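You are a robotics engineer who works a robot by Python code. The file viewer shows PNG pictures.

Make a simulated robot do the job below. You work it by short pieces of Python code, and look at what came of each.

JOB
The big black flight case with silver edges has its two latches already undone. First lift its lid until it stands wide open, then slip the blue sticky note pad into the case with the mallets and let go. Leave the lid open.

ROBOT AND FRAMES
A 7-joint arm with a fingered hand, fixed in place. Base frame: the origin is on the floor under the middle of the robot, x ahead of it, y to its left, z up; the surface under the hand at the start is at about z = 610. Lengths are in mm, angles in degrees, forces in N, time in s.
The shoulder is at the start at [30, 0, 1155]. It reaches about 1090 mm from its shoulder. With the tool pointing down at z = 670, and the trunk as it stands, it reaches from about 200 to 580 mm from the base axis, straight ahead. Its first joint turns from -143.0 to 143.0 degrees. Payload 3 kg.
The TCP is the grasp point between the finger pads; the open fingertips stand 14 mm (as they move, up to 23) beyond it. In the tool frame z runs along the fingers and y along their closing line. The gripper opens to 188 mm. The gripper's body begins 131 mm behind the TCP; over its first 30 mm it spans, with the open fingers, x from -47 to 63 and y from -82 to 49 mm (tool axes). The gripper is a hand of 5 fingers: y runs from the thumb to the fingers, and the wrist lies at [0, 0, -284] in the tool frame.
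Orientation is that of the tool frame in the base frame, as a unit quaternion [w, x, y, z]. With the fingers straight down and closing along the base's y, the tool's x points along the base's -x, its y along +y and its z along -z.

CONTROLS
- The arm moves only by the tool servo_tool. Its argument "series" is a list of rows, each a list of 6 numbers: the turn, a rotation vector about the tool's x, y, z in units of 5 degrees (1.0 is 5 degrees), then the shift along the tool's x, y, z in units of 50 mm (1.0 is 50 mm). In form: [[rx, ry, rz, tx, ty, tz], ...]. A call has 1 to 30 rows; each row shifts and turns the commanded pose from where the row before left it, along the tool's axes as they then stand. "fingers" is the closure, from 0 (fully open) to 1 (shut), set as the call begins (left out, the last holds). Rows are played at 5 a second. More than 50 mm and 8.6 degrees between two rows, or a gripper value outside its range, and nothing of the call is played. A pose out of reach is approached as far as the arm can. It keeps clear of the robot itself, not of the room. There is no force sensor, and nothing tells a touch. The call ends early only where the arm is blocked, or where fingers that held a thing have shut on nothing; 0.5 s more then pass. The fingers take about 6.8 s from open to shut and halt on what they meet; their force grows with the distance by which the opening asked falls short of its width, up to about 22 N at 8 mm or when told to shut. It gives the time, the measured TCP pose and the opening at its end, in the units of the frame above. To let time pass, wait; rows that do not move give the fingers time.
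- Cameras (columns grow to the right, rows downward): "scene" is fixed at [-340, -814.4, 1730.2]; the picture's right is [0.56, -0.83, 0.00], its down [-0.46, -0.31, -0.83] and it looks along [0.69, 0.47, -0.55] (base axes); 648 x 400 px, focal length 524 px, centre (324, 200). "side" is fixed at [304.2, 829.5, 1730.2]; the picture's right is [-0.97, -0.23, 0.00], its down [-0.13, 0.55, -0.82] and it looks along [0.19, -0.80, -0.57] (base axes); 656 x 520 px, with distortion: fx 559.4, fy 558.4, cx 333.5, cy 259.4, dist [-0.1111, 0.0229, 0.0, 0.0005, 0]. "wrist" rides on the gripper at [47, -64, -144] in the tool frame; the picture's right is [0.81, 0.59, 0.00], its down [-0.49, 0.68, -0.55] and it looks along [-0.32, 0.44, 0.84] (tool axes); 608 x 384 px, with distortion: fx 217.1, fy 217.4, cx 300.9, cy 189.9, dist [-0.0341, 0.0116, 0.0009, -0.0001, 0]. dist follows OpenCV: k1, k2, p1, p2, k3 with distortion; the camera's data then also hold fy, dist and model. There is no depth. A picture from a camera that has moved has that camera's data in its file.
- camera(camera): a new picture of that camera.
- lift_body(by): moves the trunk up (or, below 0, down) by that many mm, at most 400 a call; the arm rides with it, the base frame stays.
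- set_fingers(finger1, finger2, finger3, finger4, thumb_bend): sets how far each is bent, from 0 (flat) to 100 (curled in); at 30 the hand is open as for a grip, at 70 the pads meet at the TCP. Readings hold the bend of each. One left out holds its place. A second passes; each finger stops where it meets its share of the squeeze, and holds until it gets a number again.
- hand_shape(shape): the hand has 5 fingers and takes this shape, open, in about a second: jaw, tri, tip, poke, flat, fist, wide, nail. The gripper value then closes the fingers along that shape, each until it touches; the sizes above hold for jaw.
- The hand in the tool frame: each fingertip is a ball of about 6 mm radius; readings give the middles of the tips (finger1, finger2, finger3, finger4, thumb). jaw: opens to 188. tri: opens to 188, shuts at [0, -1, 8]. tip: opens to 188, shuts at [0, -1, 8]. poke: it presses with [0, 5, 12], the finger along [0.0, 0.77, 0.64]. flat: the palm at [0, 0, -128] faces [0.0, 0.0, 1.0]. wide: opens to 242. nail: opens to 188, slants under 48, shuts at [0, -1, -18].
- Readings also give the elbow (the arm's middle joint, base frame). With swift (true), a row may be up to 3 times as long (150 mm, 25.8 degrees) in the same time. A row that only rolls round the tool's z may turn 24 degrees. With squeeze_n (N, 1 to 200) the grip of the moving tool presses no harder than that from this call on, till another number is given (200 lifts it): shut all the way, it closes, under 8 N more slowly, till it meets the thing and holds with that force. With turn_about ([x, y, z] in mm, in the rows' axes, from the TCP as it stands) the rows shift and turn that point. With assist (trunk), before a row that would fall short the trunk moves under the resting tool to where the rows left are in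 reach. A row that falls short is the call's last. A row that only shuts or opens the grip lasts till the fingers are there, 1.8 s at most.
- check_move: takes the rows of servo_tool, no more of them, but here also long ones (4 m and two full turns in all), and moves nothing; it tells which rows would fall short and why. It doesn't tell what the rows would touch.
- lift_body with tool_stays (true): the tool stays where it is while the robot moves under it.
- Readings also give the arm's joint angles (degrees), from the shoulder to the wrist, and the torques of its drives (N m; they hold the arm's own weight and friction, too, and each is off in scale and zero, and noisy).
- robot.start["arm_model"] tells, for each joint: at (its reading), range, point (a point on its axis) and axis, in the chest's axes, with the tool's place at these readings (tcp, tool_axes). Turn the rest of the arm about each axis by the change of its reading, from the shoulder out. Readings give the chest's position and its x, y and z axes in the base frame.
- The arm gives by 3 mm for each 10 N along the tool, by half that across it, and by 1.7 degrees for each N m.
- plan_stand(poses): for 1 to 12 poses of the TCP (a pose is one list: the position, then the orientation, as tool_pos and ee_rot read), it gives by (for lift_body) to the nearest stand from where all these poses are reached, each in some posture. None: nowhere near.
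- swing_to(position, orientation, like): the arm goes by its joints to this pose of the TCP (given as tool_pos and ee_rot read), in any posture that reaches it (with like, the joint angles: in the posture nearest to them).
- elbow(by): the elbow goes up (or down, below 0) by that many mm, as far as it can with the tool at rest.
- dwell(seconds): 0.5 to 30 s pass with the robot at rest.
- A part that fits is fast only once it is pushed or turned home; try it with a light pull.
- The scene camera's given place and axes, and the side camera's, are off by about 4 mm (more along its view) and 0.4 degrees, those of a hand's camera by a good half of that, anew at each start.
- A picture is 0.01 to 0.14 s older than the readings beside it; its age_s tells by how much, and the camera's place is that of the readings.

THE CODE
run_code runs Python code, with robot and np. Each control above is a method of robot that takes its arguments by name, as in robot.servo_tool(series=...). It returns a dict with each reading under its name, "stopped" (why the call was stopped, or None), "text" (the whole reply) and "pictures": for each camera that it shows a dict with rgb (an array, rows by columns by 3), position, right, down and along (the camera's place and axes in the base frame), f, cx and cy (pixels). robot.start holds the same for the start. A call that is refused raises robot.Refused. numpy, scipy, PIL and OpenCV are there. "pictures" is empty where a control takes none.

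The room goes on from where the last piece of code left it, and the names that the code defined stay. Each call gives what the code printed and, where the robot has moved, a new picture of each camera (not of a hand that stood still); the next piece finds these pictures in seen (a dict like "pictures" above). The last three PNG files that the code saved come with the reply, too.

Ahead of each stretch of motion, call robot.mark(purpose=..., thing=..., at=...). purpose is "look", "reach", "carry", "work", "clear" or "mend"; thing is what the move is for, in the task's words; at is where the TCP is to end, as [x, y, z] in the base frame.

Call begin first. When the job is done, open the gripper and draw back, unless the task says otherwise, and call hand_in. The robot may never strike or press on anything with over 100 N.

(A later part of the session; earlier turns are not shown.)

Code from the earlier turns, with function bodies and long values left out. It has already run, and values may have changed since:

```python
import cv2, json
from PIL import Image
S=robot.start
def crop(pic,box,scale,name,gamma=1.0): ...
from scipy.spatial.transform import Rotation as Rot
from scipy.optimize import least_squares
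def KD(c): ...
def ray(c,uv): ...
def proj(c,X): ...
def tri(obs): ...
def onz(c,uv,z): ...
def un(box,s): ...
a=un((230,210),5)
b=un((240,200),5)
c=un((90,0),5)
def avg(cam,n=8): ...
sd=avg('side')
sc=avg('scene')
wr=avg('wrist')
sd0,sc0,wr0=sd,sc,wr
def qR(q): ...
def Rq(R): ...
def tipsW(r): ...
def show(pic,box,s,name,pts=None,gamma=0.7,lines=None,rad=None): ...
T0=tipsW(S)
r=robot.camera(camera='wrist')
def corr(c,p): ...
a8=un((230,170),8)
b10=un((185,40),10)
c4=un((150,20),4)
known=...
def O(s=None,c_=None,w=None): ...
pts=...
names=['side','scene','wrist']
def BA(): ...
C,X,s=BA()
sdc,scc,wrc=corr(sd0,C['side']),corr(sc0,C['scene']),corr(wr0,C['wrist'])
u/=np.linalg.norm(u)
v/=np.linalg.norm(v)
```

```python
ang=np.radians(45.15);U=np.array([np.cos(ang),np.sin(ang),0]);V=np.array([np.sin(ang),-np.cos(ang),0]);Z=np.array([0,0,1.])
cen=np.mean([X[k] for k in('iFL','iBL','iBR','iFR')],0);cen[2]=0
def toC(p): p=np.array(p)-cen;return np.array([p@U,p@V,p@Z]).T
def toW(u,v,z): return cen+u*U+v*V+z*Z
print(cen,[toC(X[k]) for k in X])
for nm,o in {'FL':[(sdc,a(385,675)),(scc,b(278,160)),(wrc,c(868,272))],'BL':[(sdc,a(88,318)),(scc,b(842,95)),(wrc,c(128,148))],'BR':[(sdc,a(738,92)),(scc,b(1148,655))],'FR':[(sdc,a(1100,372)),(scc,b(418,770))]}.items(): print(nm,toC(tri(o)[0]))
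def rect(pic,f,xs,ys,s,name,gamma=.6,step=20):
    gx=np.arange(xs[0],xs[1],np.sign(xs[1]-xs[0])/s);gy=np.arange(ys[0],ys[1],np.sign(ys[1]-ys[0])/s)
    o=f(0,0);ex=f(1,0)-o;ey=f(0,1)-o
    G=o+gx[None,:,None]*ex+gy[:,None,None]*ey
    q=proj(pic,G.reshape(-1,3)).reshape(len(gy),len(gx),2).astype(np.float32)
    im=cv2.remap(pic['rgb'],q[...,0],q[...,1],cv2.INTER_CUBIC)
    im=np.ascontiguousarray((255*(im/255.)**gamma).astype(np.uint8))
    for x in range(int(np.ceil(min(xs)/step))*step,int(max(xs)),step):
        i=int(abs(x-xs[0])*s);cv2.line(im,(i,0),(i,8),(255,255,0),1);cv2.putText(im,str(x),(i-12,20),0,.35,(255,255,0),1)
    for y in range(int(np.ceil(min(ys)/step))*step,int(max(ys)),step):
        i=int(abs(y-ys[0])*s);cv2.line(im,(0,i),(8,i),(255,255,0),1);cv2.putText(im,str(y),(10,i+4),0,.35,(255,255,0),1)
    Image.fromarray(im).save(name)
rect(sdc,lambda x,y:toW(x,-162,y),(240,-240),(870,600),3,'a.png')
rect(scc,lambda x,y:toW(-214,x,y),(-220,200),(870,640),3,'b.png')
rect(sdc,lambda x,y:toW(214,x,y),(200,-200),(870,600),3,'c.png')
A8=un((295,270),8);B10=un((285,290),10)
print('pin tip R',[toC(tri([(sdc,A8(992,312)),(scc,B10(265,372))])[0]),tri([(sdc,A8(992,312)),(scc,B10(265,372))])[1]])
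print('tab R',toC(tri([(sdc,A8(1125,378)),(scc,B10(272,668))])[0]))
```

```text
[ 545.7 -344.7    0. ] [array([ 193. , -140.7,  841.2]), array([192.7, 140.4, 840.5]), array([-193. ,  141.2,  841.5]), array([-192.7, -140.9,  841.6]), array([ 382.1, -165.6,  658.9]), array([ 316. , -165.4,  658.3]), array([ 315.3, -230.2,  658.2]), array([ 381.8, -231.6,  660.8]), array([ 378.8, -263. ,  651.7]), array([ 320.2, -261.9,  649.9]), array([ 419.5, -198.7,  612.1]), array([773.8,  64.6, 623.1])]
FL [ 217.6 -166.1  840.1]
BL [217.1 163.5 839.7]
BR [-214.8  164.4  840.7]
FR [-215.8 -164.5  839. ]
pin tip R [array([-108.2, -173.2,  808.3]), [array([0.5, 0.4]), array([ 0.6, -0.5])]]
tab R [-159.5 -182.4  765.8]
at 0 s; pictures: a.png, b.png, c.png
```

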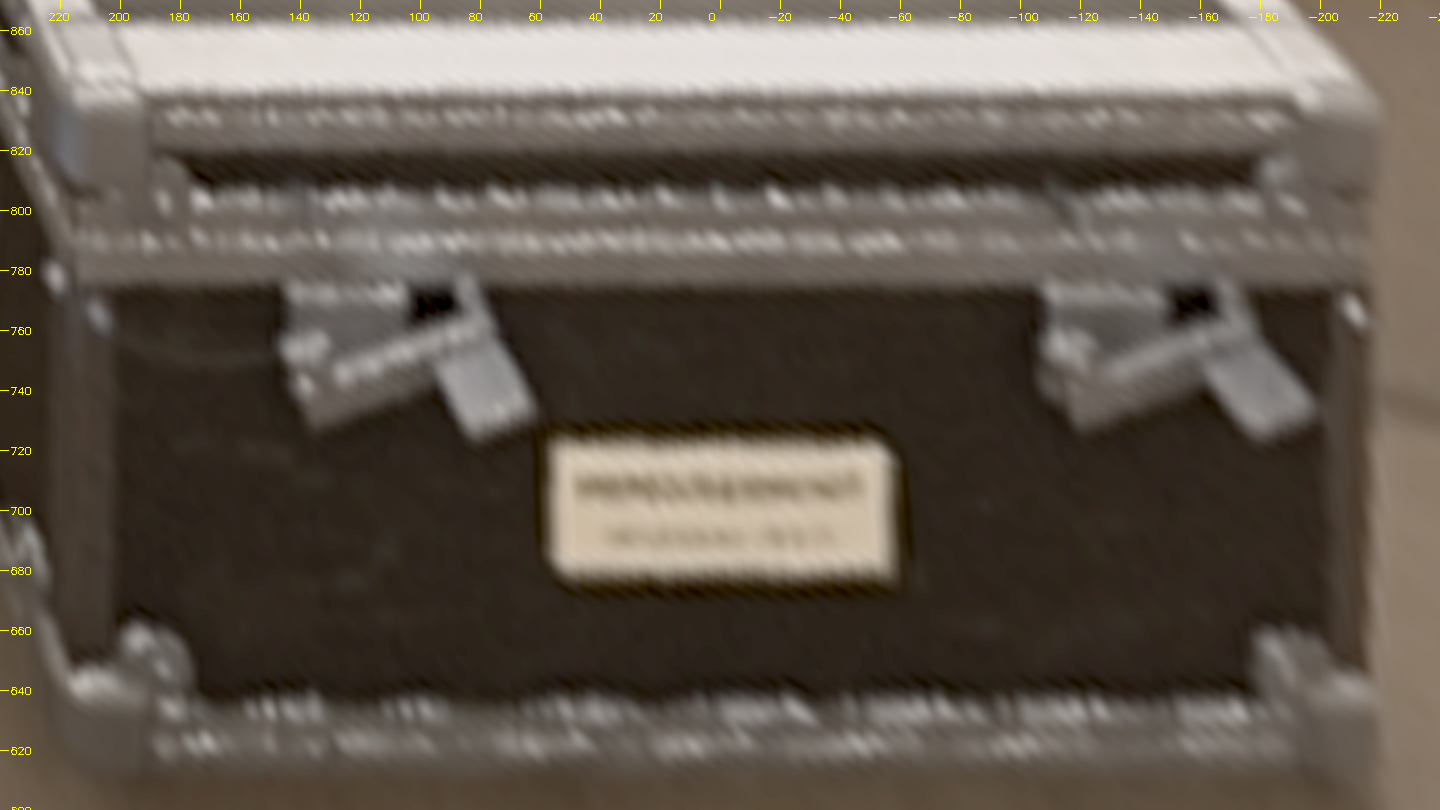

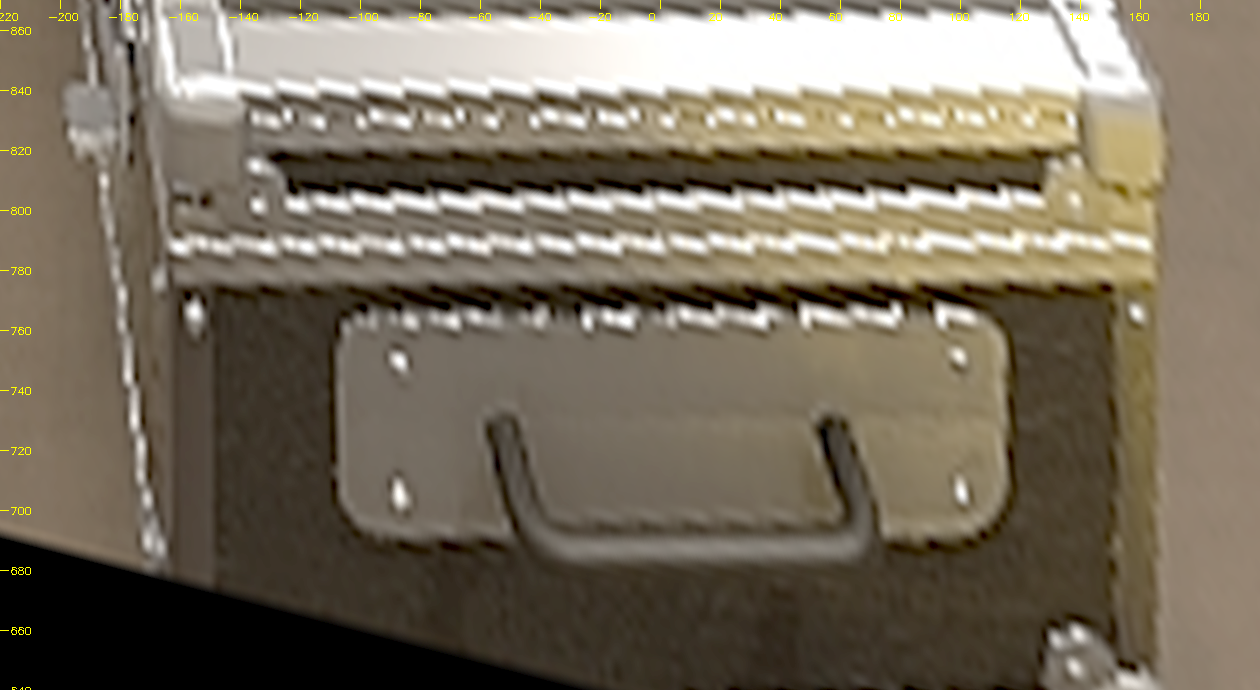

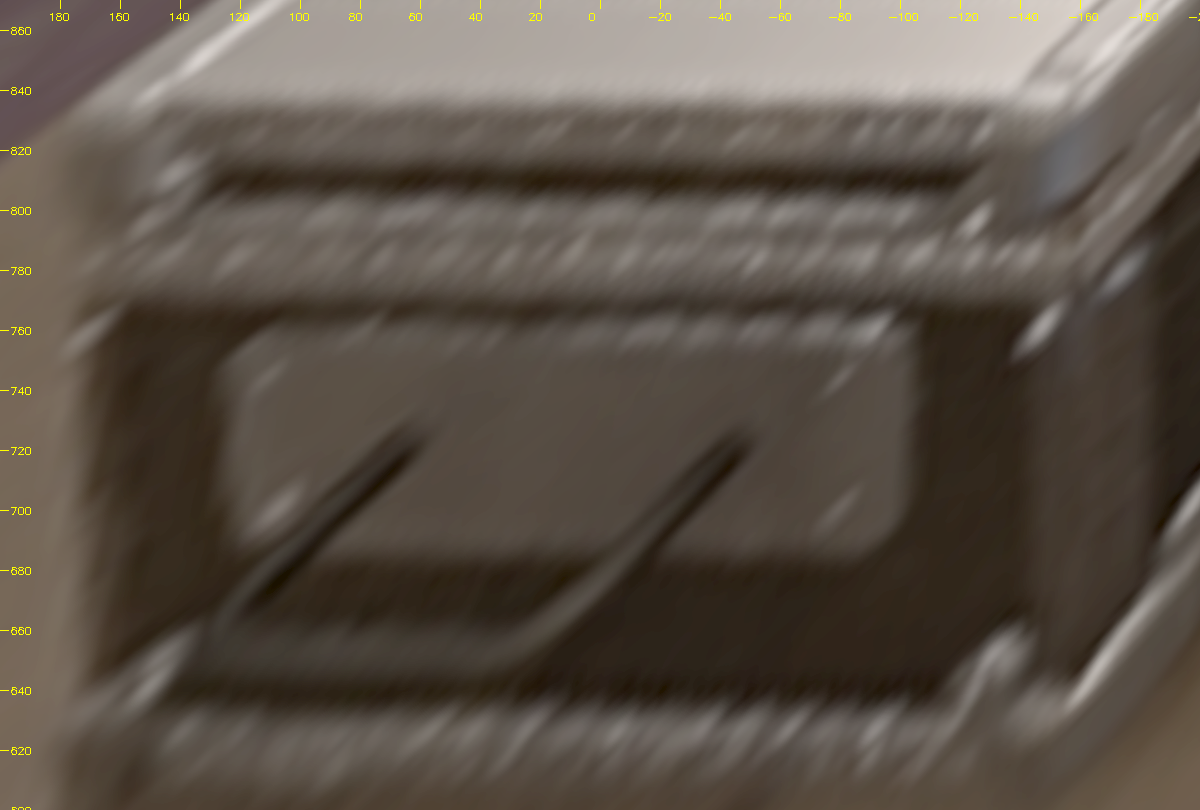

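```python
AM=S['arm_model'];q0=np.array(AM['at']);RG=np.array(AM['range']);PT=np.array(AM['point']);AX=np.array(AM['axis'])
def fk(q,h=1240.7,allp=False):
    R=np.eye(3);t=np.zeros(3);ps=[]
    for i in range(7):
        ps.append(R@PT[i]+t)
        Ri=Rot.from_rotvec(AX[i]*np.radians(q[i]-q0[i])).as_matrix()
        t=R@(PT[i]-Ri@PT[i])+t;R=R@Ri
    off=np.array([0,0,h-2])
    p=R@np.array(AM['tcp'])+t+off;Rt=R@np.array(AM['tool_axes']).T
    return (p,Rt,np.array(ps)+off) if allp else (p,Rt)
def ik(p,R,qi,h=1240.7):
    def res(q):
        pp,RR=fk(q,h);return np.r_[pp-p,300*Rot.from_matrix(RR@R.T).as_rotvec(),0.01*(q-qi)*np.linalg.norm(AX,axis=1)]
    s=least_squares(res,np.clip(qi,RG[:,0]+.01,RG[:,1]-.01),bounds=(RG[:,0],RG[:,1]))
    return s.x,np.linalg.norm(s.fun[:6])
# finger joints
a6=un((225,50),6);R0=qR(S['ee_rot']);p0=np.array(S['tool_pos'])
FD=np.array([[np.cos(t),np.sin(t),0] for t in np.radians([-18,54,126,198,270])])
def fplane(cam,uv,i,p0,R0):
    o,d=ray(cam,uv);o=R0.T@(o-p0);d=R0.T@d;n=np.cross(FD[i],Z);Y=o-d*(o@n)/(d@n);return np.array([Y@FD[i],Y[2]])
print([fplane(sdc,a6(*p),0,p0,R0) for p in[(583,425),(727,633),(779,785),(795,890)]])
print([fplane(scc,b10(*p),1,p0,R0) for p in[(204,38),(166,231),(170,374)]])
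print([fplane(scc,b10(*p),3,p0,R0) for p in[(925,143),(946,273)]])
def hand(alpha,phi,yaw=0):
    # tool z: along V (turned by yaw), tilted down by alpha; tool direction phi points to the underside
    Rz=Rot.from_euler('z',yaw,degrees=True).as_matrix();Vv=Rz@V
    al=np.radians(alpha);z=Vv*np.cos(al)-Z*np.sin(al);dn=-Vv*np.sin(al)-Z*np.cos(al)
    return np.array([dn,np.cross(z,dn),z]).T@Rot.from_euler('z',-phi,degrees=True).as_matrix()
for phi in(306,270,90):
  for al in(0,15,30,45,60,75):
    for uu in(0,130):
        R=hand(al,phi);p=toW(uu,-170,820)
        q,e=ik(p,R,q0);print(phi,al,uu,q,round(e,1),fk(q,allp=True)[2][4:6].round().tolist())
```

```text
[array([  43.4, -131.3]), array([ 81.1, -71.9]), array([ 95.9, -26.2]), array([101. ,   6.7])]
[array([ 82.5, -71.8]), array([ 97.4, -26.2]), array([101.1,   8.8])]
[array([ 97.4, -26.4]), array([101.5,   7.3])]
306 0 0 [  3.   37.    9.5  18.1  25.8 -22.9 -29.2] 159.3 [[381.0, -95.0, 1139.0], [305.0, -35.0, 1021.0]]
306 0 130 [-12.   37.    8.6  15.6  42.9 -20.9 -36.7] 138.7 [[405.0, 6.0, 1138.0], [353.0, 62.0, 1007.0]]
306 15 0 [  5.6  37.    9.2  18.3  21.  -20.6 -28.9] 106.7 [[377.0, -108.0, 1138.0], [296.0, -50.0, 1023.0]]
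306 15 130 [-10.1  37.    8.5  15.6  40.5 -18.1 -36.7] 85.8 [[405.0, -6.0, 1138.0], [353.0, 49.0, 1006.0]]
306 30 0 [  9.2  37.    8.4  18.4  16.4 -18.2 -28.5] 54.0 [[372.0, -123.0, 1138.0], [288.0, -66.0, 1024.0]]
306 30 130 [ -7.4  37.    8.3  15.2  38.1 -15.1 -37.2] 34.1 [[407.0, -21.0, 1138.0], [357.0, 33.0, 1005.0]]
306 45 0 [ 13.5  37.    7.1  18.1  12.5 -15.4 -28.2] 1.7 [[369.0, -139.0, 1136.0], [284.0, -84.0, 1023.0]]
306 45 130 [-20.8  36.3  18.5  13.9  32.9  -7.7 -36.8] 0.0 [[406.0, -25.0, 1166.0], [375.0, 9.0, 1021.0]]
306 60 0 [ 17.4  33.7   7.7  18.    9.6  -7.4 -32.8] 0.0 [[387.0, -176.0, 1195.0], [325.0, -125.0, 1066.0]]
306 60 130 [-45.7  36.6  31.5   7.3   3.8   8.5  -6.1] 0.0 [[397.0, 13.0, 1210.0], [416.0, -33.0, 1066.0]]
306 75 0 [ -0.3  31.7  24.   13.6  14.9   5.9 -51.8] 0.0 [[374.0, -195.0, 1245.0], [373.0, -173.0, 1094.0]]
306 75 130 [-20.7  32.8  22.    7.9   0.3  12.8 -13.7] 0.0 [[439.0, -54.0, 1242.0], [465.0, -81.0, 1094.0]]
270 0 0 [  3.   37.    9.5  18.1  25.8 -22.9   6.8] 159.3 [[381.0, -95.0, 1139.0], [305.0, -35.0, 1021.0]]
270 0 130 [-12.   37.    8.6  15.6  42.9 -20.9  -0.7] 138.7 [[405.0, 6.0, 1138.0], [353.0, 62.0, 1007.0]]
270 15 0 [  5.6  37.    9.2  18.3  21.  -20.6   7.1] 106.7 [[377.0, -108.0, 1138.0], [296.0, -50.0, 1023.0]]
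270 15 130 [-10.1  37.    8.5  15.6  40.5 -18.1  -0.7] 85.9 [[405.0, -6.0, 1138.0], [353.0, 49.0, 1006.0]]
270 30 0 [  9.2  37.    8.4  18.4  16.4 -18.2   7.5] 54.0 [[372.0, -123.0, 1138.0], [288.0, -66.0, 1024.0]]
270 30 130 [ -7.4  37.    8.3  15.2  38.1 -15.1  -1.2] 34.1 [[407.0, -21.0, 1138.0], [357.0, 33.0, 1005.0]]
270 45 0 [ 13.6  37.    7.1  18.1  12.5 -15.4   7.8] 1.7 [[369.0, -139.0, 1136.0], [284.0, -84.0, 1023.0]]
270 45 130 [-16.4  36.1  16.   14.3  33.3  -8.6  -1.5] 0.0 [[409.0, -31.0, 1163.0], [375.0, 9.0, 1021.0]]
270 60 0 [37.9 33.9 -5.1 18.4 23.8 -8.7 -7.7] 0.0 [[374.0, -200.0, 1189.0], [325.0, -125.0, 1066.0]]
270 60 130 [-13.3  33.6  19.9  14.3  39.4  -1.7 -19.6] 0.0 [[414.0, -81.0, 1210.0], [416.0, -32.0, 1066.0]]
270 75 0 [ -5.5  32.   27.4  12.8  16.3   7.1 -18.2] 0.0 [[367.0, -188.0, 1245.0], [373.0, -173.0, 1094.0]]
270 75 130 [-24.4  33.3  24.4   7.1   2.8  13.8  19.9] 0.0 [[433.0, -51.0, 1240.0], [465.0, -81.0, 1094.0]]
90 0 0 [  -3.4   37.     1.7   29.9 -136.    34.4   36.2] 168.6 [[355.0, 15.0, 1156.0], [309.0, -56.0, 1029.0]]
90 0 130 [ -13.5   37.    -7.6   23.5 -108.7   27.8   21.8] 145.8 [[344.0, 146.0, 1142.0], [364.0, 66.0, 1014.0]]
90 15 0 [  -2.4   37.     4.7   31.1 -147.6   34.6   34.1] 113.2 [[351.0, -13.0, 1161.0], [295.0, -67.0, 1030.0]]
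90 15 130 [ -12.6   37.    -5.7   24.9 -118.4   26.5   26.7] 92.1 [[348.0, 126.0, 1144.0], [360.0, 48.0, 1013.0]]
90 30 0 [   1.    37.     5.2   31.7 -155.2   33.9   31. ] 57.9 [[348.0, -35.0, 1163.0], [288.0, -74.0, 1029.0]]
90 30 130 [ -10.8   37.    -4.    25.8 -128.3   25.3   29.5] 38.6 [[353.0, 102.0, 1145.0], [360.0, 31.0, 1010.0]]
90 45 0 [   7.2   37.     4.1   31.8 -161.4   32.4   26.9] 3.5 [[344.0, -61.0, 1163.0], [285.0, -85.0, 1025.0]]
90 45 130 [  22.    37.   -22.5   24.1 -119.8   22.6   14.9] 0.0 [[355.0, 54.0, 1165.0], [375.0, 9.0, 1021.0]]
90 60 0 [  65.8   35.5  -36.    27.5 -134.8   19.5   11.7] 0.0 [[310.0, -96.0, 1215.0], [325.0, -125.0, 1066.0]]
90 60 130 [ 50.1  36.6 -36.   16.1 -87.8  15.1 -36.7] 0.0 [[364.0, 7.0, 1203.0], [416.0, -32.0, 1066.0]]
90 75 0 [ 70.2  33.2 -36.   13.1 -41.7  10.2 -98.8] 0.0 [[365.0, -131.0, 1240.0], [373.0, -173.0, 1094.0]]
90 75 130 [  30.9   32.1  -18.3   11.1  -28.    11.3 -107.4] 0.0 [[450.0, -46.0, 1242.0], [465.0, -81.0, 1094.0]]
at 0 s; pictures: none, as the robot has not moved
```

```python
from scipy.spatial.transform import Slerp
cmd=[np.array(S['tool_pos'],float),qR(S['ee_rot'])]
def rows_of(poses,start=None):
    p,R=start or cmd;out=[]
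    for p2,R2 in poses:
        out.append([float(x) for x in np.r_[np.degrees(Rot.from_matrix(R.T@R2).as_rotvec())/5,R.T@(p2-p)/50]]);p,R=p2,R2
    return out
def line(p2,R2,n,start=None,ease=True):
    p,R=start or cmd;t=np.arange(1,n+1)/n
    if ease: t=0.35*t+0.65*(1-np.cos(np.pi*t))/2
    t=np.clip(t,0,1)
    sl=Slerp([0,1],Rot.from_matrix([R,R2]))
    return [(p+(p2-p)*k,sl(k).as_matrix()) for k in t]
def ikpath(poses,q,h=1240.7,pr=True):
    for p,R in poses:
        q,e=ik(p,R,q,h)
        if pr: print(toC(p),q,round(e,1))
    return q
Rh=hand(40,270);pre=toW(14,-173,866)
ps=line(pre,Rh,18)
ikpath(ps[2::3],q0)
print(robot.check_move(series=rows_of(ps))['text'])
more=[(toW(14,-123,832),Rh),(toW(14,-100,930),Rh),(toW(14,0,1050),Rh),(toW(14,150,1110),hand(50,270)),(toW(14,280,1085),hand(52,270))]
ikpath(more,ik(pre,Rh,q0)[0])
print(robot.check_move(series=rows_of(ps+more))['text'])
```

```text
[ 251.  -256.6 1242.5] [ 13.1  12.8  -8.1  11.5  14.7  29.5 -79.1] 0.0
[ 204.2 -240.1 1168.2] [ 18.2  12.8  -7.6  19.9  21.8  15.3 -75. ] 0.0
[ 145.9 -219.5 1075.6] [  9.   19.    8.   26.    5.3  -3.6 -56.6] 0.0
[  87.7 -199.   983. ] [  1.6  27.5  17.   25.8  -5.3 -15.7 -27.9] 0.0
[  40.9 -182.5  908.7] [ -1.6  33.5  16.2  22.4   1.3 -18.4   0.4] 0.0
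[  14. -173.  866.] [ -1.2  36.2  14.4  19.7  10.2 -17.7  12.7] 0.0
would fall short: row 10, 11, 12, 13, 14, 15, 16, 17, 18 (row 10: joint 4 at its end (1 is at the shoulder); short by 10.0 mm and 3.0 degrees; another posture of the arm reaches the last pose; with assist the robot looks for a place from which the rows are in reach)
fingertips at the last pose, as now bent (base frame): [[490.0, -137.0, 839.0], [516.0, -213.0, 924.0], [433.0, -297.0, 924.0], [356.0, -271.0, 839.0], [392.0, -173.0, 786.0]]
[  14. -123.  832.] [ -3.7  37.   16.5  15.    9.8 -11.8  11.8] 0.0
[  14. -100.  930.] [  0.4  31.   20.1  19.1   3.3 -12.9   1.7] 0.0
[  14.    0. 1050.] [ 14.2  23.8  17.1  18.3  15.7  -6.2 -24.3] 0.0
[  14.  150. 1110.] [  34.2   26.2    2.8   13.9  144.2   -2.4 -141.2] 0.0
[  14.  280. 1085.] [  37.2   30.6    0.5    8.   164.    -3.1 -159.5] 99.2
would fall short: row 10, 11, 12, 13, 14, 15, 16, 17, 18, 19, 20, 23 (row 10: joint 4 at its end (1 is at the shoulder); short by 10.0 mm and 3.0 degrees; no clear posture reaches the last pose from here; it does with the tool turned by [-11.0, -11.0, 0.0] degrees about the base axes; with assist the robot looks for a place from which the rows are in reach)
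fingertips at the last pose, as now bent (base frame): [[807.0, -452.0, 1061.0], [844.0, -540.0, 1130.0], [761.0, -624.0, 1130.0], [673.0, -587.0, 1061.0], [702.0, -481.0, 1019.0]]
at 0 s; pictures: scene, wrist, side
```

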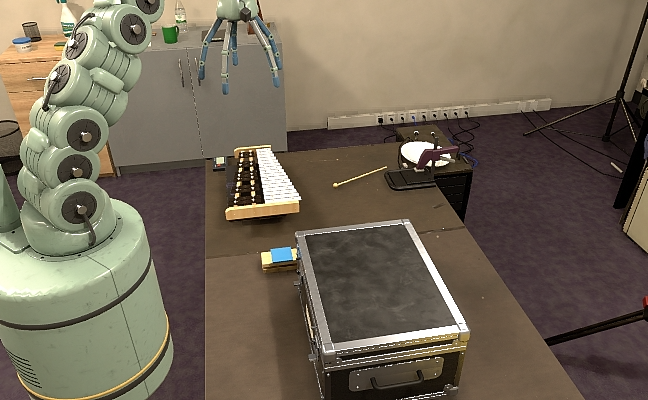

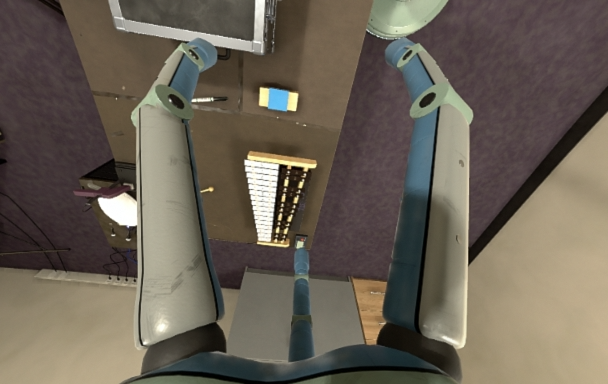

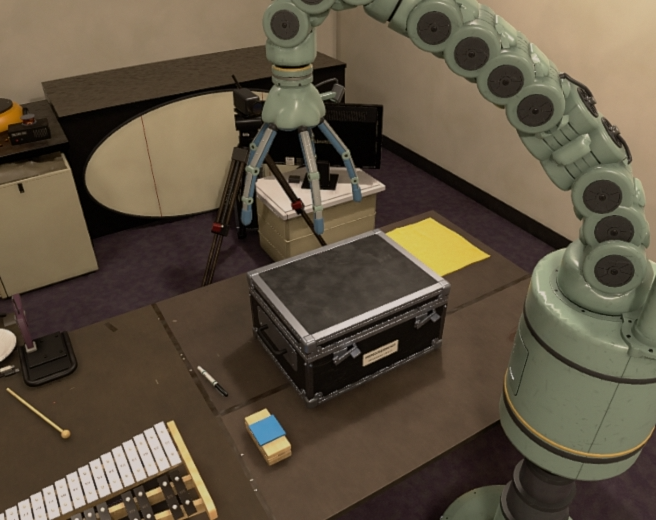

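```python
def rx(a): a=np.radians(a);c_,s_=np.cos(a),np.sin(a);return np.array([[1,0,0],[0,c_,-s_],[0,s_,c_]])
def ry(a): a=np.radians(a);c_,s_=np.cos(a),np.sin(a);return np.array([[c_,0,s_],[0,1,0],[-s_,0,c_]])
def rz(a): a=np.radians(a);c_,s_=np.cos(a),np.sin(a);return np.array([[c_,-s_,0],[s_,c_,0],[0,0,1]])
def fk(q,h=1240.7,allp=False,s=60.65,s6=60.):
    p=np.array([29.3,0,h-2]);R=rz(-q[0]);ps=[]
    for M in [ry(q[1])]*3+[rx(q[2])]*2+[ry(q[3])]*4:
        ps.append(p);R=R@M;p=p+s*R[:,2]
    ps.append(p);R=R@rz(q[4]);p=p+s6*R[:,2]
    for i in range(3):
        ps.append(p);R=R@ry(q[5]);p=p+s6*R[:,2]
    ps.append(p);R=R@rz(q[6]+90);p=p+224*R[:,2]
    return (p,R,np.array(ps)) if allp else (p,R)
p,R,pp=fk(q0,allp=True);print(p,np.round(R,3).tolist(),pp-[0,0,1238.7])
```

```text
[ 555.1   39.2 1288. ] [[-1.0, 0.0, -0.0], [0.0, 1.0, 0.0], [0.0, 0.0, -1.0]] [[ 29.3   0.    0. ]
 [ 44.8  -2.4  58.6]
 [ 74.8  -7.1 111.1]
 [117.2 -13.6 154. ]
 [160.4 -12.8 196.6]
 [203.7  -4.5 238.1]
 [250.3   3.3 276.2]
 [299.7  10.5 310.6]
 [351.7  17.1 341.1]
 [406.   23.  367.4]
 [459.8  28.8 393.5]
 [517.9  35.1 380.2]
 [555.1  39.2 333.3]
 [555.1  39.2 273.3]]
at 0 s; pictures: none, as the robot has not moved
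```

```python
Wj=np.array([1,3,2,4,1,3,1.])
def ik(p,R,qi,h=1240.7,m=0.):
    def res(q):
        pp,RR=fk(q,h);return np.r_[pp-p,300*Rot.from_matrix(RR@R.T).as_rotvec(),0.02*(q-qi)*Wj]
    s=least_squares(res,np.clip(qi,RG[:,0]+m+.01,RG[:,1]-m-.01),bounds=(RG[:,0]+m,RG[:,1]-m),x_scale=1/Wj)
    return s.x,np.linalg.norm(s.fun[:6])
qs=np.array([5,25,10,25,0,-20,0.])
for h in(1240,1180,1120,1060):
    print('h',h)
    for al in(25,35,45):
        R=hand(al,270);pc=toW(14,-169,814)-R@np.array([0,-45,-20])
        for p in(pc-R[:,2]*50,pc):
            q,e=ik(p,R,qs,h);print('  start',al,q,round(e,1))
    for al in(30,40,50):
        R=hand(al,270);q,e=ik(toW(14,280,1085),R,np.array([35,20,0,10,0,10,0.]),h);print('  end',al,q,round(e,1))
```

```text
h 1240
  start 25 [ -8.8  29.8  15.6  35.1  22.  -37.2  18. ] 0.0
  start 25 [ -3.6  30.4  15.6  32.4  15.9 -34.7  12.1] 0.0
  start 35 [  4.5  25.8  11.5  36.5  17.7 -32.8   9.1] 0.0
  start 35 [  6.7  27.2  12.9  33.3  12.4 -30.2   4.4] 0.0
  start 45 [ 12.1  22.4  10.1  36.   15.7 -26.1   1.2] 0.0
  start 45 [ 12.3  24.7  11.9  32.7  11.9 -24.   -1.5] 0.0
  end 30 [ 12.7  29.3  13.5   4.4 -19.6   5.   20.7] 0.0
  end 40 [ 33.1  32.7  -0.3  -3.8 -12.7  16.   16.4] 1.6
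  end 50 [34.  32.1 -0.3 -4.3 -8.3 19.2 12.7] 31.9
h 1180
  start 25 [-11.4  27.8 -12.2  37.   62.4 -26.7  52.4] 0.5
  start 25 [  3.7  26.3  11.5  36.   19.6 -35.9  10. ] 0.0
  start 35 [ -2.9  23.5 -15.   37.   50.6 -21.8  46. ] 16.4
  start 35 [ 10.8  23.   10.   36.2  16.5 -30.1   3.1] 0.0
  start 45 [  9.   18.5  -7.9  37.   29.9 -19.4  27.9] 8.6
  start 45 [ 15.3  20.5   9.6  35.1  16.3 -23.2  -3.4] 0.0
  end 30 [ 16.   26.5  11.3   5.5 -24.4   6.3  23.1] 0.0
  end 40 [ 33.2  31.   -0.3  -4.  -11.6  17.9  14.8] 4.3
  end 50 [34.  30.3 -0.3 -4.3 -7.9 20.8 11.9] 36.2
h 1120
  start 25 [-15.4  25.  -15.2  37.   70.3 -22.3  48. ] 33.0
  start 25 [ -1.9  24.5 -18.6  37.   60.3 -23.6  48.7] 7.8
  start 35 [ -4.1  18.4 -10.8  37.   51.  -18.7  30.2] 41.0
  start 35 [  6.1  19.8 -12.3  37.   40.  -21.6  34.7] 10.1
  start 45 [  9.1  13.8  -5.5  37.   32.7 -15.2  15.7] 22.9
  start 45 [ 16.5  16.2   7.7  36.6  21.2 -21.2  -5.2] 0.0
  end 30 [ 25.6  24.4   4.5   5.9 -25.4   8.4  26.3] 0.0
  end 40 [ 33.3  29.2  -0.4  -4.1 -10.8  19.5  13.5] 11.1
  end 50 [34.  28.6 -0.3 -4.3 -7.6 22.1 11.2] 44.2
h 1060
  start 25 [-16.5  19.6 -11.4  37.   71.6 -20.3  30.3] 58.8
  start 25 [ -4.3  20.1 -14.8  37.   59.5 -21.3  36.1] 34.8
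  start 35 [ -2.4  12.5  -7.2  37.   54.  -15.3  10. ] 53.2
  start 35 [  6.   14.9  -8.8  37.   39.9 -18.   20.9] 27.2
  start 45 [ 10.    9.1  -3.8  37.   39.3 -11.6   1.1] 26.2
  start 45 [ 14.8  12.2  -4.2  37.   26.9 -15.1  11.5] 3.4
  end 30 [ 30.4  24.    1.1   3.5 -18.9  12.   21.1] 0.0
  end 40 [ 33.3  27.5  -0.4  -4.1 -10.2  20.7  12.4] 21.6
  end 50 [34.  27.  -0.3 -4.3 -7.3 23.2 10.5] 55.6
at 0 s; pictures: none, as the robot has not moved
```

```python
robot.mark(purpose='reach',thing='lid of the flight case',at=[float(x) for x in toW(14,-123,832)])
r=robot.hand_shape(shape='tri');print(r['text'])
```

```text
clock: 0.9
tool_pos: [553.1, 39.8, 1285.2]
ee_rot: [0.0, 0.0, 1.0, 0.0]
opening: 187.8
shape: tri
bend: [0.0, 30.0, 30.0, 0.0, 30.0]
fingertips: [[137.1, -45.5, -16.9], [59.3, 81.4, 8.5], [-58.6, 80.9, 8.1], [-137.5, -45.5, -16.5], [-0.4, -99.6, 8.2]]
joint angles: [8.8, 15.0, -7.1, 4.5, 11.1, 38.6, -83.8]
joint torques: [0.24, -14.62, 0.3, -3.5, 0.14, 0.07, -0.03]
elbow: [353.6, 20.0, 1580.2]
trunk travel left (down, up): [-263.0, 227.0]
chest position: [-0.7, -1.1, 1240.7]
chest axes: [[1.0, 0.0, 0.0], [0.0, 1.0, 0.0], [0.0, 0.0, 1.0]]
at 1 s; pictures: scene, wrist, side
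```

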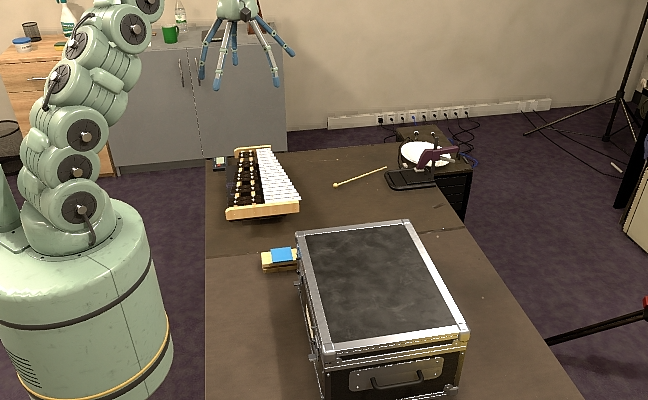

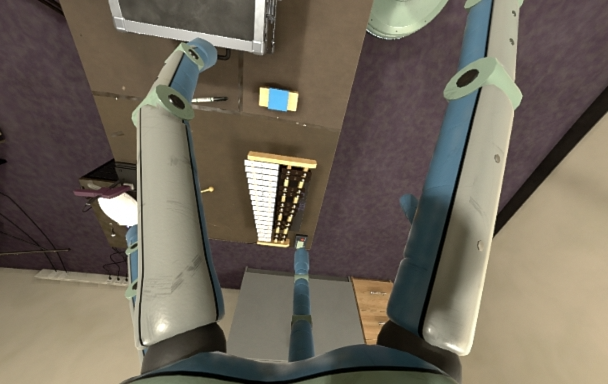

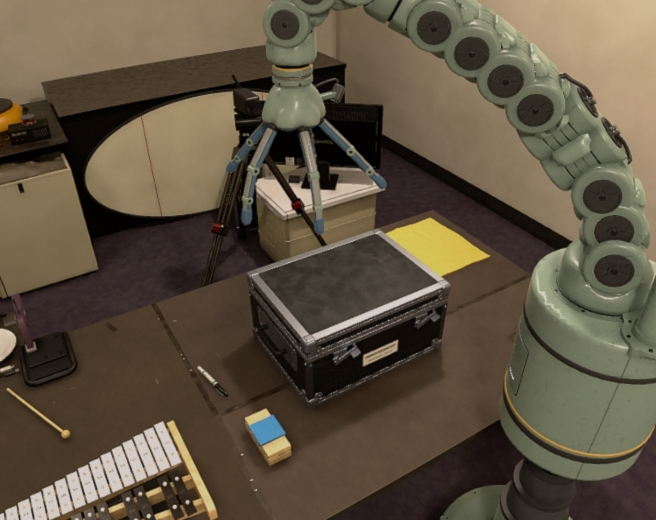

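```python
r1=r
sd1=avg('side',4);sc1=avg('scene',4)
CT=np.array([0,-45.5,-16.7])
Rh=hand(38,270);pre=toW(14,-204,828)-Rh@CT
qp,e=ik(pre,Rh,np.array([5,26,12,34,12,-30,5.]));print(qp,e)
def jpath(qa,qb,pe,Re,n,h=1240.7):
    t=np.arange(1,n+1)/n;t=0.4*t+0.6*(1-np.cos(np.pi*t))/2
    pa,Ra=fk(qa,h);pb,Rb=fk(qb,h);out=[]
    for k in t:
        p,R=fk(qa+(qb-qa)*k,h);out.append((p+(cmd[0]-pa)*(1-k)+(pe-pb)*k,R))
    out[-1]=(pe,Re);return out
ps=jpath(q0,qp,pre,Rh,18)
ft=np.array(r['fingertips'])
for p,R in ps[8:]: print(toC(p),toC(p+ft@R.T).round().tolist())
rw=np.array(rows_of(ps));print(np.linalg.norm(rw[:,:3],axis=1).max()*5,np.linalg.norm(rw[:,3:],axis=1).max()*50)
print(robot.check_move(series=rows_of(ps))['text'],pre+ft@Rh.T)
```

```text
[  6.7  25.7  12.2  35.7  14.5 -31.    5.4] 0.0013003056443777205
[273.7 -77.2 947.8] [[306.0, -217.0, 924.0], [372.0, -89.0, 969.0], [308.0, 9.0, 985.0], [159.0, 12.0, 960.0], [198.0, -117.0, 896.0]]
[239.1 -72.6 908.6] [[297.0, -203.0, 883.0], [337.0, -67.0, 934.0], [256.0, 18.0, 949.0], [110.0, -6.0, 917.0], [174.0, -124.0, 852.0]]
[200.4 -75.4 877.5] [[281.0, -193.0, 851.0], [294.0, -54.0, 908.0], [200.0, 15.0, 922.0], [61.0, -32.0, 882.0], [148.0, -134.0, 816.0]]
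[160.8 -84.3 855.4] [[259.0, -188.0, 827.0], [249.0, -51.0, 891.0], [145.0, 2.0, 903.0], [17.0, -62.0, 856.0], [120.0, -148.0, 790.0]]
[123.4 -97.5 842.4] [[235.0, -186.0, 814.0], [206.0, -55.0, 882.0], [95.0, -16.0, 893.0], [-22.0, -94.0, 839.0], [93.0, -162.0, 773.0]]
[  90.3 -112.7  837.1] [[212.0, -187.0, 808.0], [166.0, -64.0, 882.0], [52.0, -37.0, 891.0], [-55.0, -124.0, 829.0], [69.0, -177.0, 763.0]]
[  62.7 -128.1  837.7] [[191.0, -191.0, 809.0], [133.0, -75.0, 887.0], [17.0, -59.0, 893.0], [-81.0, -151.0, 824.0], [49.0, -190.0, 761.0]]
[  41.1 -142.2  842. ] [[173.0, -196.0, 814.0], [107.0, -87.0, 895.0], [-11.0, -78.0, 899.0], [-100.0, -174.0, 824.0], [33.0, -202.0, 762.0]]
[  25.1 -153.9  847.8] [[160.0, -200.0, 821.0], [87.0, -98.0, 904.0], [-31.0, -94.0, 906.0], [-114.0, -191.0, 826.0], [22.0, -211.0, 766.0]]
[  14.  -162.8  853.6] [[151.0, -204.0, 828.0], [73.0, -106.0, 912.0], [-45.0, -107.0, 912.0], [-123.0, -204.0, 828.0], [14.0, -218.0, 770.0]]
11.57439399574383 54.775141047789276
every row is in reach
fingertips at the last pose, as now bent (base frame): [[508.0, -95.0, 830.0], [522.0, -219.0, 914.0], [438.0, -302.0, 914.0], [314.0, -289.0, 830.0], [401.0, -182.0, 771.0]] [[ 507.6  -93.5  828.1]
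 [ 522.3 -217.9  912.5]
 [ 438.7 -301.1  912.3]
 [ 314.1 -288.4  827.9]
 [ 401.  -181.5  770. ]]
at 1 s; pictures: scene, wrist, side
```

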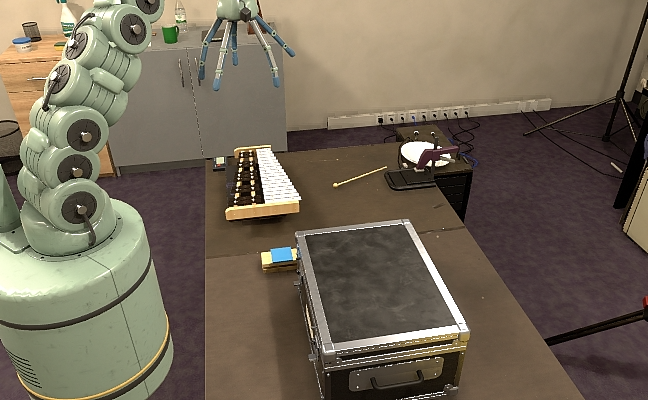

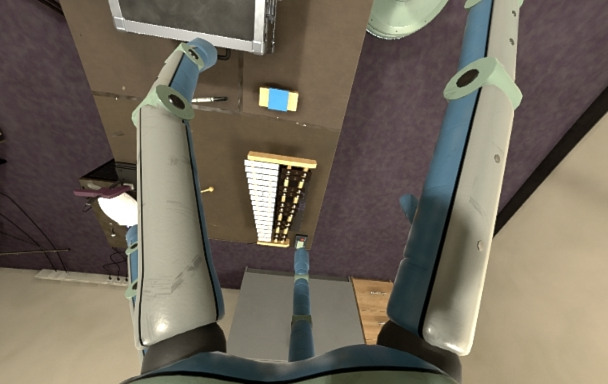

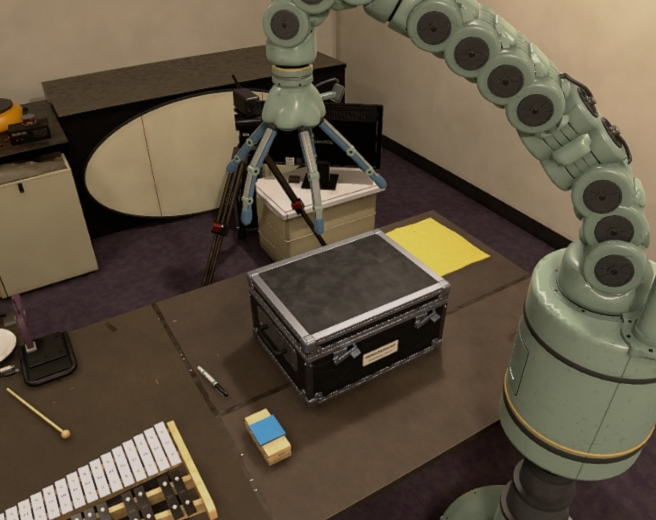

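```python
def resample(dense,n,ease=0.6):
    d=[0]
    for (p,R),(p2,R2) in zip(dense[:-1],dense[1:]):
        d.append(d[-1]+np.hypot(np.linalg.norm(p2-p)/50,np.degrees(Rot.from_matrix(R.T@R2).magnitude())/8.6)+1e-9)
    d=np.array(d)/d[-1]
    w=np.minimum(1,np.minimum(np.arange(1,n+1),np.arange(n,0,-1))/3.5);t=np.cumsum(w)/w.sum();t=np.clip(t,0,1)
    sl=Slerp(d,Rot.from_matrix([R for p,R in dense]));PP=np.array([p for p,R in dense])
    return [(np.array([np.interp(k,d,PP[:,i]) for i in range(3)]),sl(k).as_matrix()) for k in t]
def boxdist(c):
    return np.linalg.norm(np.maximum(0,np.maximum(np.array([-218,-190,600])-c,c-np.array([218,166,843]))),axis=-1)
pa,_=fk(q0);pb,_=fk(qp);dense=[]
for k in np.linspace(0,1,101):
    lead=1-(1-k)**1.6;kk=np.array([k,k**1.5,k,lead,lead,lead,lead])
    p,R=fk(q0+(qp-q0)*kk);dense.append((p+(cmd[0]-pa)*(1-k)+(pre-pb)*k,R))
dense[-1]=(pre,Rh)
ps=resample(dense,24)
for p,R in ps[1::2]: print(toC(p),boxdist(toC(p+ft@R.T)))
rw=np.array(rows_of(ps));print(np.linalg.norm(rw[:,:3],axis=1).max()*5,np.linalg.norm(rw[:,3:],axis=1).max()*50)
print(robot.check_move(series=rows_of(ps))['text'])
```

```text
[ 293.5 -247.  1269.3] [454.5 456.  463.1 466.7 415.3]
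[ 321.9 -205.5 1233.1] [397.9 422.8 448.2 440.6 371.8]
[ 342.1 -161.1 1191.9] [339.5 395.4 429.8 401.5 321.8]
[ 349.5 -119.1 1148.4] [288.7 373.4 399.9 351.8 268.7]
[ 342.3  -82.  1103. ] [245.8 346.7 356.5 294.3 212.9]
[ 319.6  -53.3 1056.7] [209.3 308.1 300.8 235.8 155.2]
[ 281.6  -37.  1011.4] [173.2 257.1 239.2 179.3  98.8]
[230.4 -36.6 969.6] [131.4 198.7 187.3 124.9  49.7]
[169.3 -54.8 933.5] [ 82.9 147.1 152.5  76.1   8.2]
[102.7 -92.1 903.1] [ 33.2 120.1 121.6  34.9   0. ]
[  40.3 -140.1  872.9] [ 4.9 91.3 89.7  1.2  2.3]
[  14.  -162.8  853.6] [14.2 69.5 69.3 13.8 27.7]
7.466098861193173 44.64867572804568
every row is in reach
fingertips at the last pose, as now bent (base frame): [[508.0, -95.0, 830.0], [522.0, -219.0, 914.0], [438.0, -302.0, 914.0], [314.0, -289.0, 830.0], [401.0, -182.0, 772.0]]
at 1 s; pictures: scene, wrist, side
```

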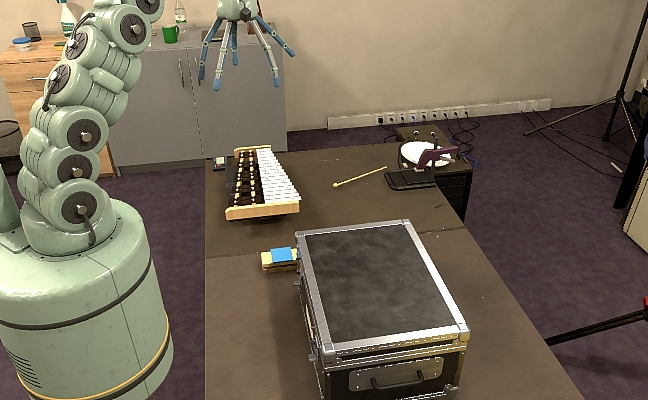

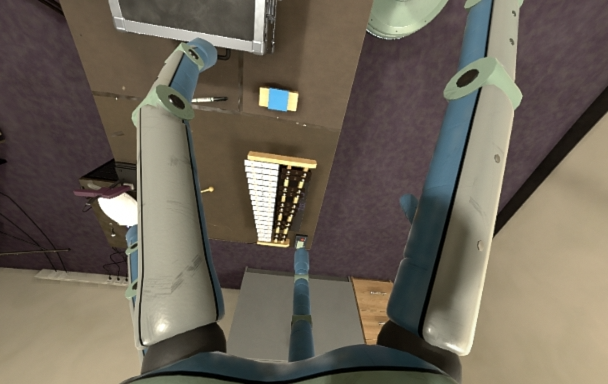

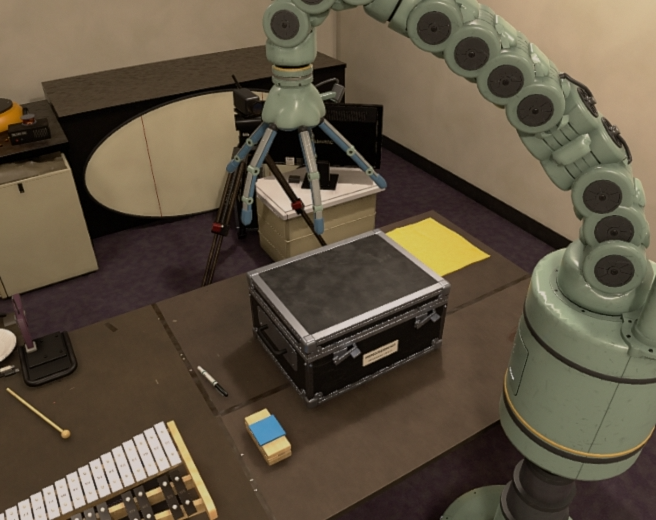

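```python
cs=toC(cmd[0]);ce=toC(pre);sl=Slerp([0,1],Rot.from_matrix([cmd[1],Rh]))
def mk(eu,ez,er,ev):
    d=[]
    for k in np.linspace(0,1,101):
        kk=np.array([k**eu,1-(1-k)**ev,1-(1-k)**ez]);d.append((toW(*(cs+(ce-cs)*kk)),sl(k**er).as_matrix()))
    return resample(d,21)
for par in[(1.5,1.3,1,2),(2,1.5,1,2),(1.5,1.3,1.3,2),(2,1.3,1.2,3)]:
    ps=mk(*par);q=q0;qq=[]
    for p,R in ps: q,e=ik(p,R,q);qq.append([q[3],e])
    rw=np.array(rows_of(ps))
    print(par,np.max(qq,0),np.array([boxdist(toC(p+ft@R.T)).min() for p,R in ps[10:]]),np.linalg.norm(rw[:,:3],axis=1).max()*5,np.linalg.norm(rw[:,3:],axis=1).max()*50)
    print(robot.check_move(series=rows_of(ps))['text'][:150])
```

```text
(1.5, 1.3, 1, 2) [37.   0.1] [129.3 101.   74.5  50.8  33.4  29.6  30.2  21.6   1.5   9.1  13.8] 7.830863843803554 30.927194843983703
would fall short: row 15, 16, 17 (row 15: joint 4 at its end (1 is at the shoulder); short by 13.0 mm and 4.0 degrees; another posture of the arm reac
(2, 1.5, 1, 2) [36.4  0. ] [107.5  79.4  54.3  34.9  28.4  29.7  30.2  12.9   0.2   9.3  13.8] 7.786783016166531 33.14584099443434
every row is in reach
fingertips at the last pose, as now bent (base frame): [[507.0, -95.0, 830.0], [521.0, -219.0, 914.0], [438.0, -302.0, 914.0], [
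(1.5, 1.3, 1.3, 2) [37.   0.1] [105.   78.5  54.4  34.5  25.2  27.4  29.1  18.    0.    8.8  13.8] 8.343231696689271 37.09575579776342
would fall short: row 15, 16, 17 (row 15: joint 4 at its end (1 is at the shoulder); short by 7.0 mm and 2.0 degrees; another posture of the arm reach
(2, 1.3, 1.2, 3) [36.9  0. ] [108.3  80.7  55.2  33.6  22.6  25.5  27.9  17.7   0.    9.1  13.8] 7.986994622008999 35.65621304871053
every row is in reach
fingertips at the last pose, as now bent (base frame): [[508.0, -95.0, 830.0], [521.0, -219.0, 914.0], [438.0, -302.0, 914.0], [
at 1 s; pictures: scene, wrist, side
```

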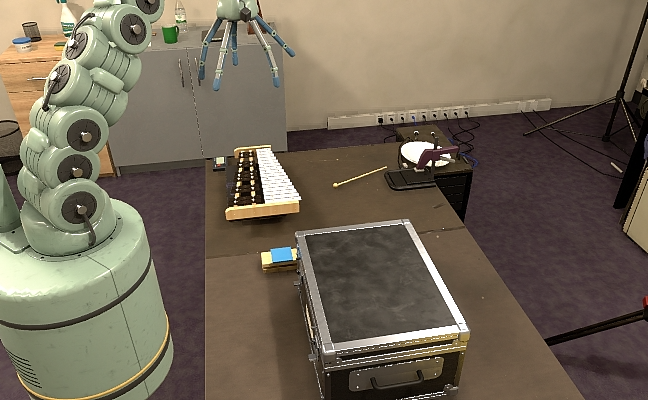

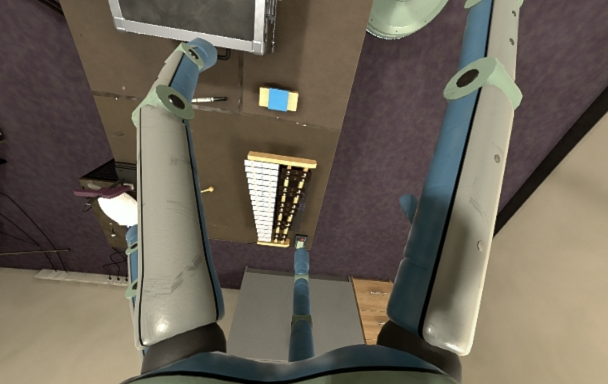

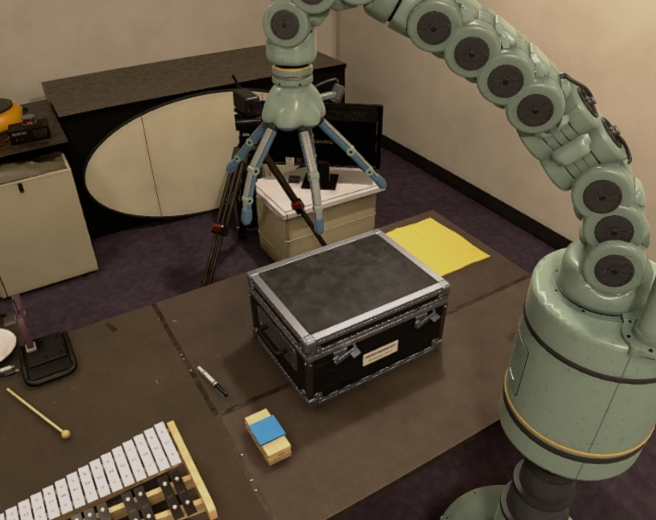

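```python
def bd(c,lo,hi): return np.linalg.norm(np.maximum(0,np.maximum(np.array(lo)-c,c-np.array(hi))),axis=-1)
def casedist(c): return np.min([bd(c,[-218,-166,600],[218,166,843]),bd(c,[65,-192,740],[148,-160,812]),bd(c,[-185,-192,740],[-100,-160,785]),bd(c,[-115,-178,800],[-103,-160,812])],0)
def go(poses,**kw):
    global cmd,r
    r=robot.servo_tool(series=rows_of(poses),**kw)
    cmd=[poses[-1][0].copy(),poses[-1][1].copy()]
    rep(r);return r
def rep(r):
    R=qR(r['ee_rot'])
    print('stopped',r['stopped'],'t',r['clock'],'tcp(case)',toC(r['tool_pos']),'err',toC(r['tool_pos'])-toC(cmd[0]),'rot err',np.round(np.degrees(Rot.from_matrix(cmd[1].T@R).as_rotvec()),2).tolist())
    print('q',r['joint angles'],'tau',r['joint torques'],'chest',r['chest position'])
    print('bend',r['bend'],'open',r['opening'],'tips',r['fingertips']);print(toC(tipsW(r)).round(1).tolist())
ps=mk(2,1.5,1,2)
dd=np.array([casedist(toC(p+ft@R.T)).min() for p,R in ps[10:]]);print(dd)
if dd.min()>20: go(ps)
```

```text
[114.   88.9  68.4  55.3  39.8  28.9  29.5  16.6  24.2  24.6  20.4]
at 1 s; pictures: none, as the robot has not moved
```

```python
ps=[(p-V*12*np.exp(-((i-17)/2.2)**2)*(i<20),R) for i,(p,R) in enumerate(mk(2,1.5,1,2))]
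dd=np.array([casedist(toC(p+ft@R.T)).min() for p,R in resample(ps[12:],30)]);print(dd)
t=robot.check_move(series=rows_of(ps))['text'];print(t)
if dd.min()>20 and t.startswith('every'): go(ps)
```

```text
[67.3 65.1 62.2 59.1 56.5 54.9 51.3 46.8 42.7 39.4 37.  35.2 34.2 34.1
 35.  36.4 37.4 32.4 28.7 26.3 25.5 26.2 27.8 30.4 33.5 34.3 31.7 25.7
 22.  20.4]
every row is in reach
fingertips at the last pose, as now bent (base frame): [[508.0, -95.0, 830.0], [521.0, -218.0, 914.0], [438.0, -302.0, 914.0], [314.0, -289.0, 830.0], [401.0, -182.0, 771.0]]
stopped None t 5.6 tcp(case) [  12.4 -161.3  853.8] err [-1.6  1.5  0.2] rot err [-0.07, 0.01, 0.13]
q [8.9, 26.1, 21.1, 36.1, 0.5, -32.5, -9.2] tau [-0.35, -11.09, -2.05, 1.52, -0.15, -0.88, -0.04] chest [-0.2, 0.8, 1240.6]
bend [0.0, 30.0, 30.0, 0.0, 30.0] open 187.7 tips [[138.2, -45.7, -19.0], [59.3, 81.4, 8.5], [-58.6, 80.9, 8.1], [-137.9, -45.1, -19.0], [-0.4, -99.6, 8.2]]
[[150.7, -204.2, 829.7], [71.5, -104.5, 912.9], [-46.4, -105.3, 912.5], [-125.4, -204.2, 829.6], [12.2, -216.1, 770.2]]
at 6 s; pictures: scene, wrist, side
```

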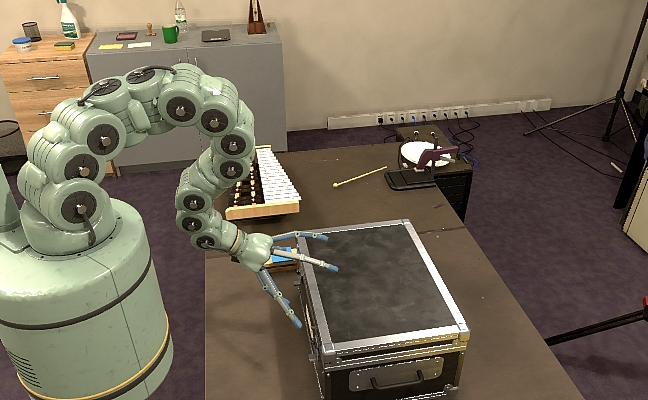

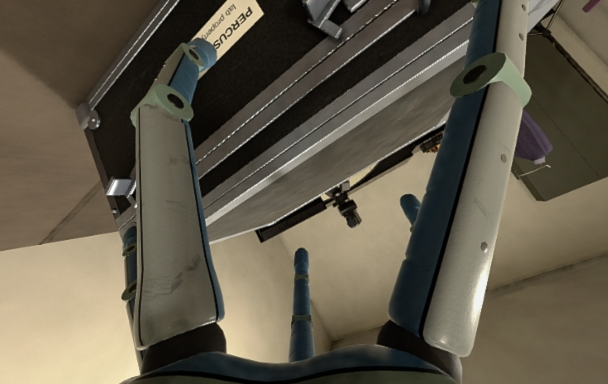

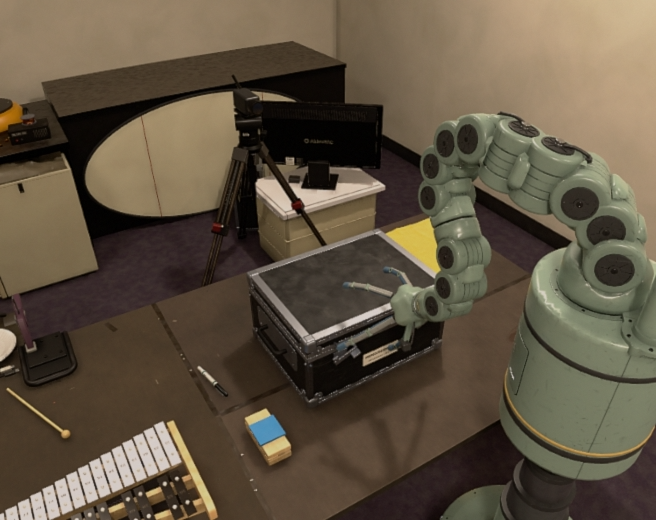

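```python
r2=r;sd2=avg('side',4);sc2=avg('scene',4);wr2=avg('wrist',4)
print(wr2['position'],toC(wr2['position']),cmd[0]+cmd[1]@[47,-64,-144],fk(np.array(r['joint angles']))[0],cmd[0])
T2=tipsW(r)
show(corr(sd2,C['side']),(320,255,450,380),9,'a.png',T2,rad=6)
show(corr(sc2,C['scene']),(250,215,360,345),9,'b.png',T2,rad=6)
rect(corr(wr2,C['wrist']),lambda x,y:toW(x,-163,y),(240,-240),(870,600),3,'c.png')
```

```text
[366.7 -79.8 892.7] [  61.5 -313.7  892.7] [364.9 -78.8 891.8] [ 438.2 -220.3  850.8] [ 440.2 -219.9  853.6]
at 6 s; pictures: a.png, b.png, c.png
```

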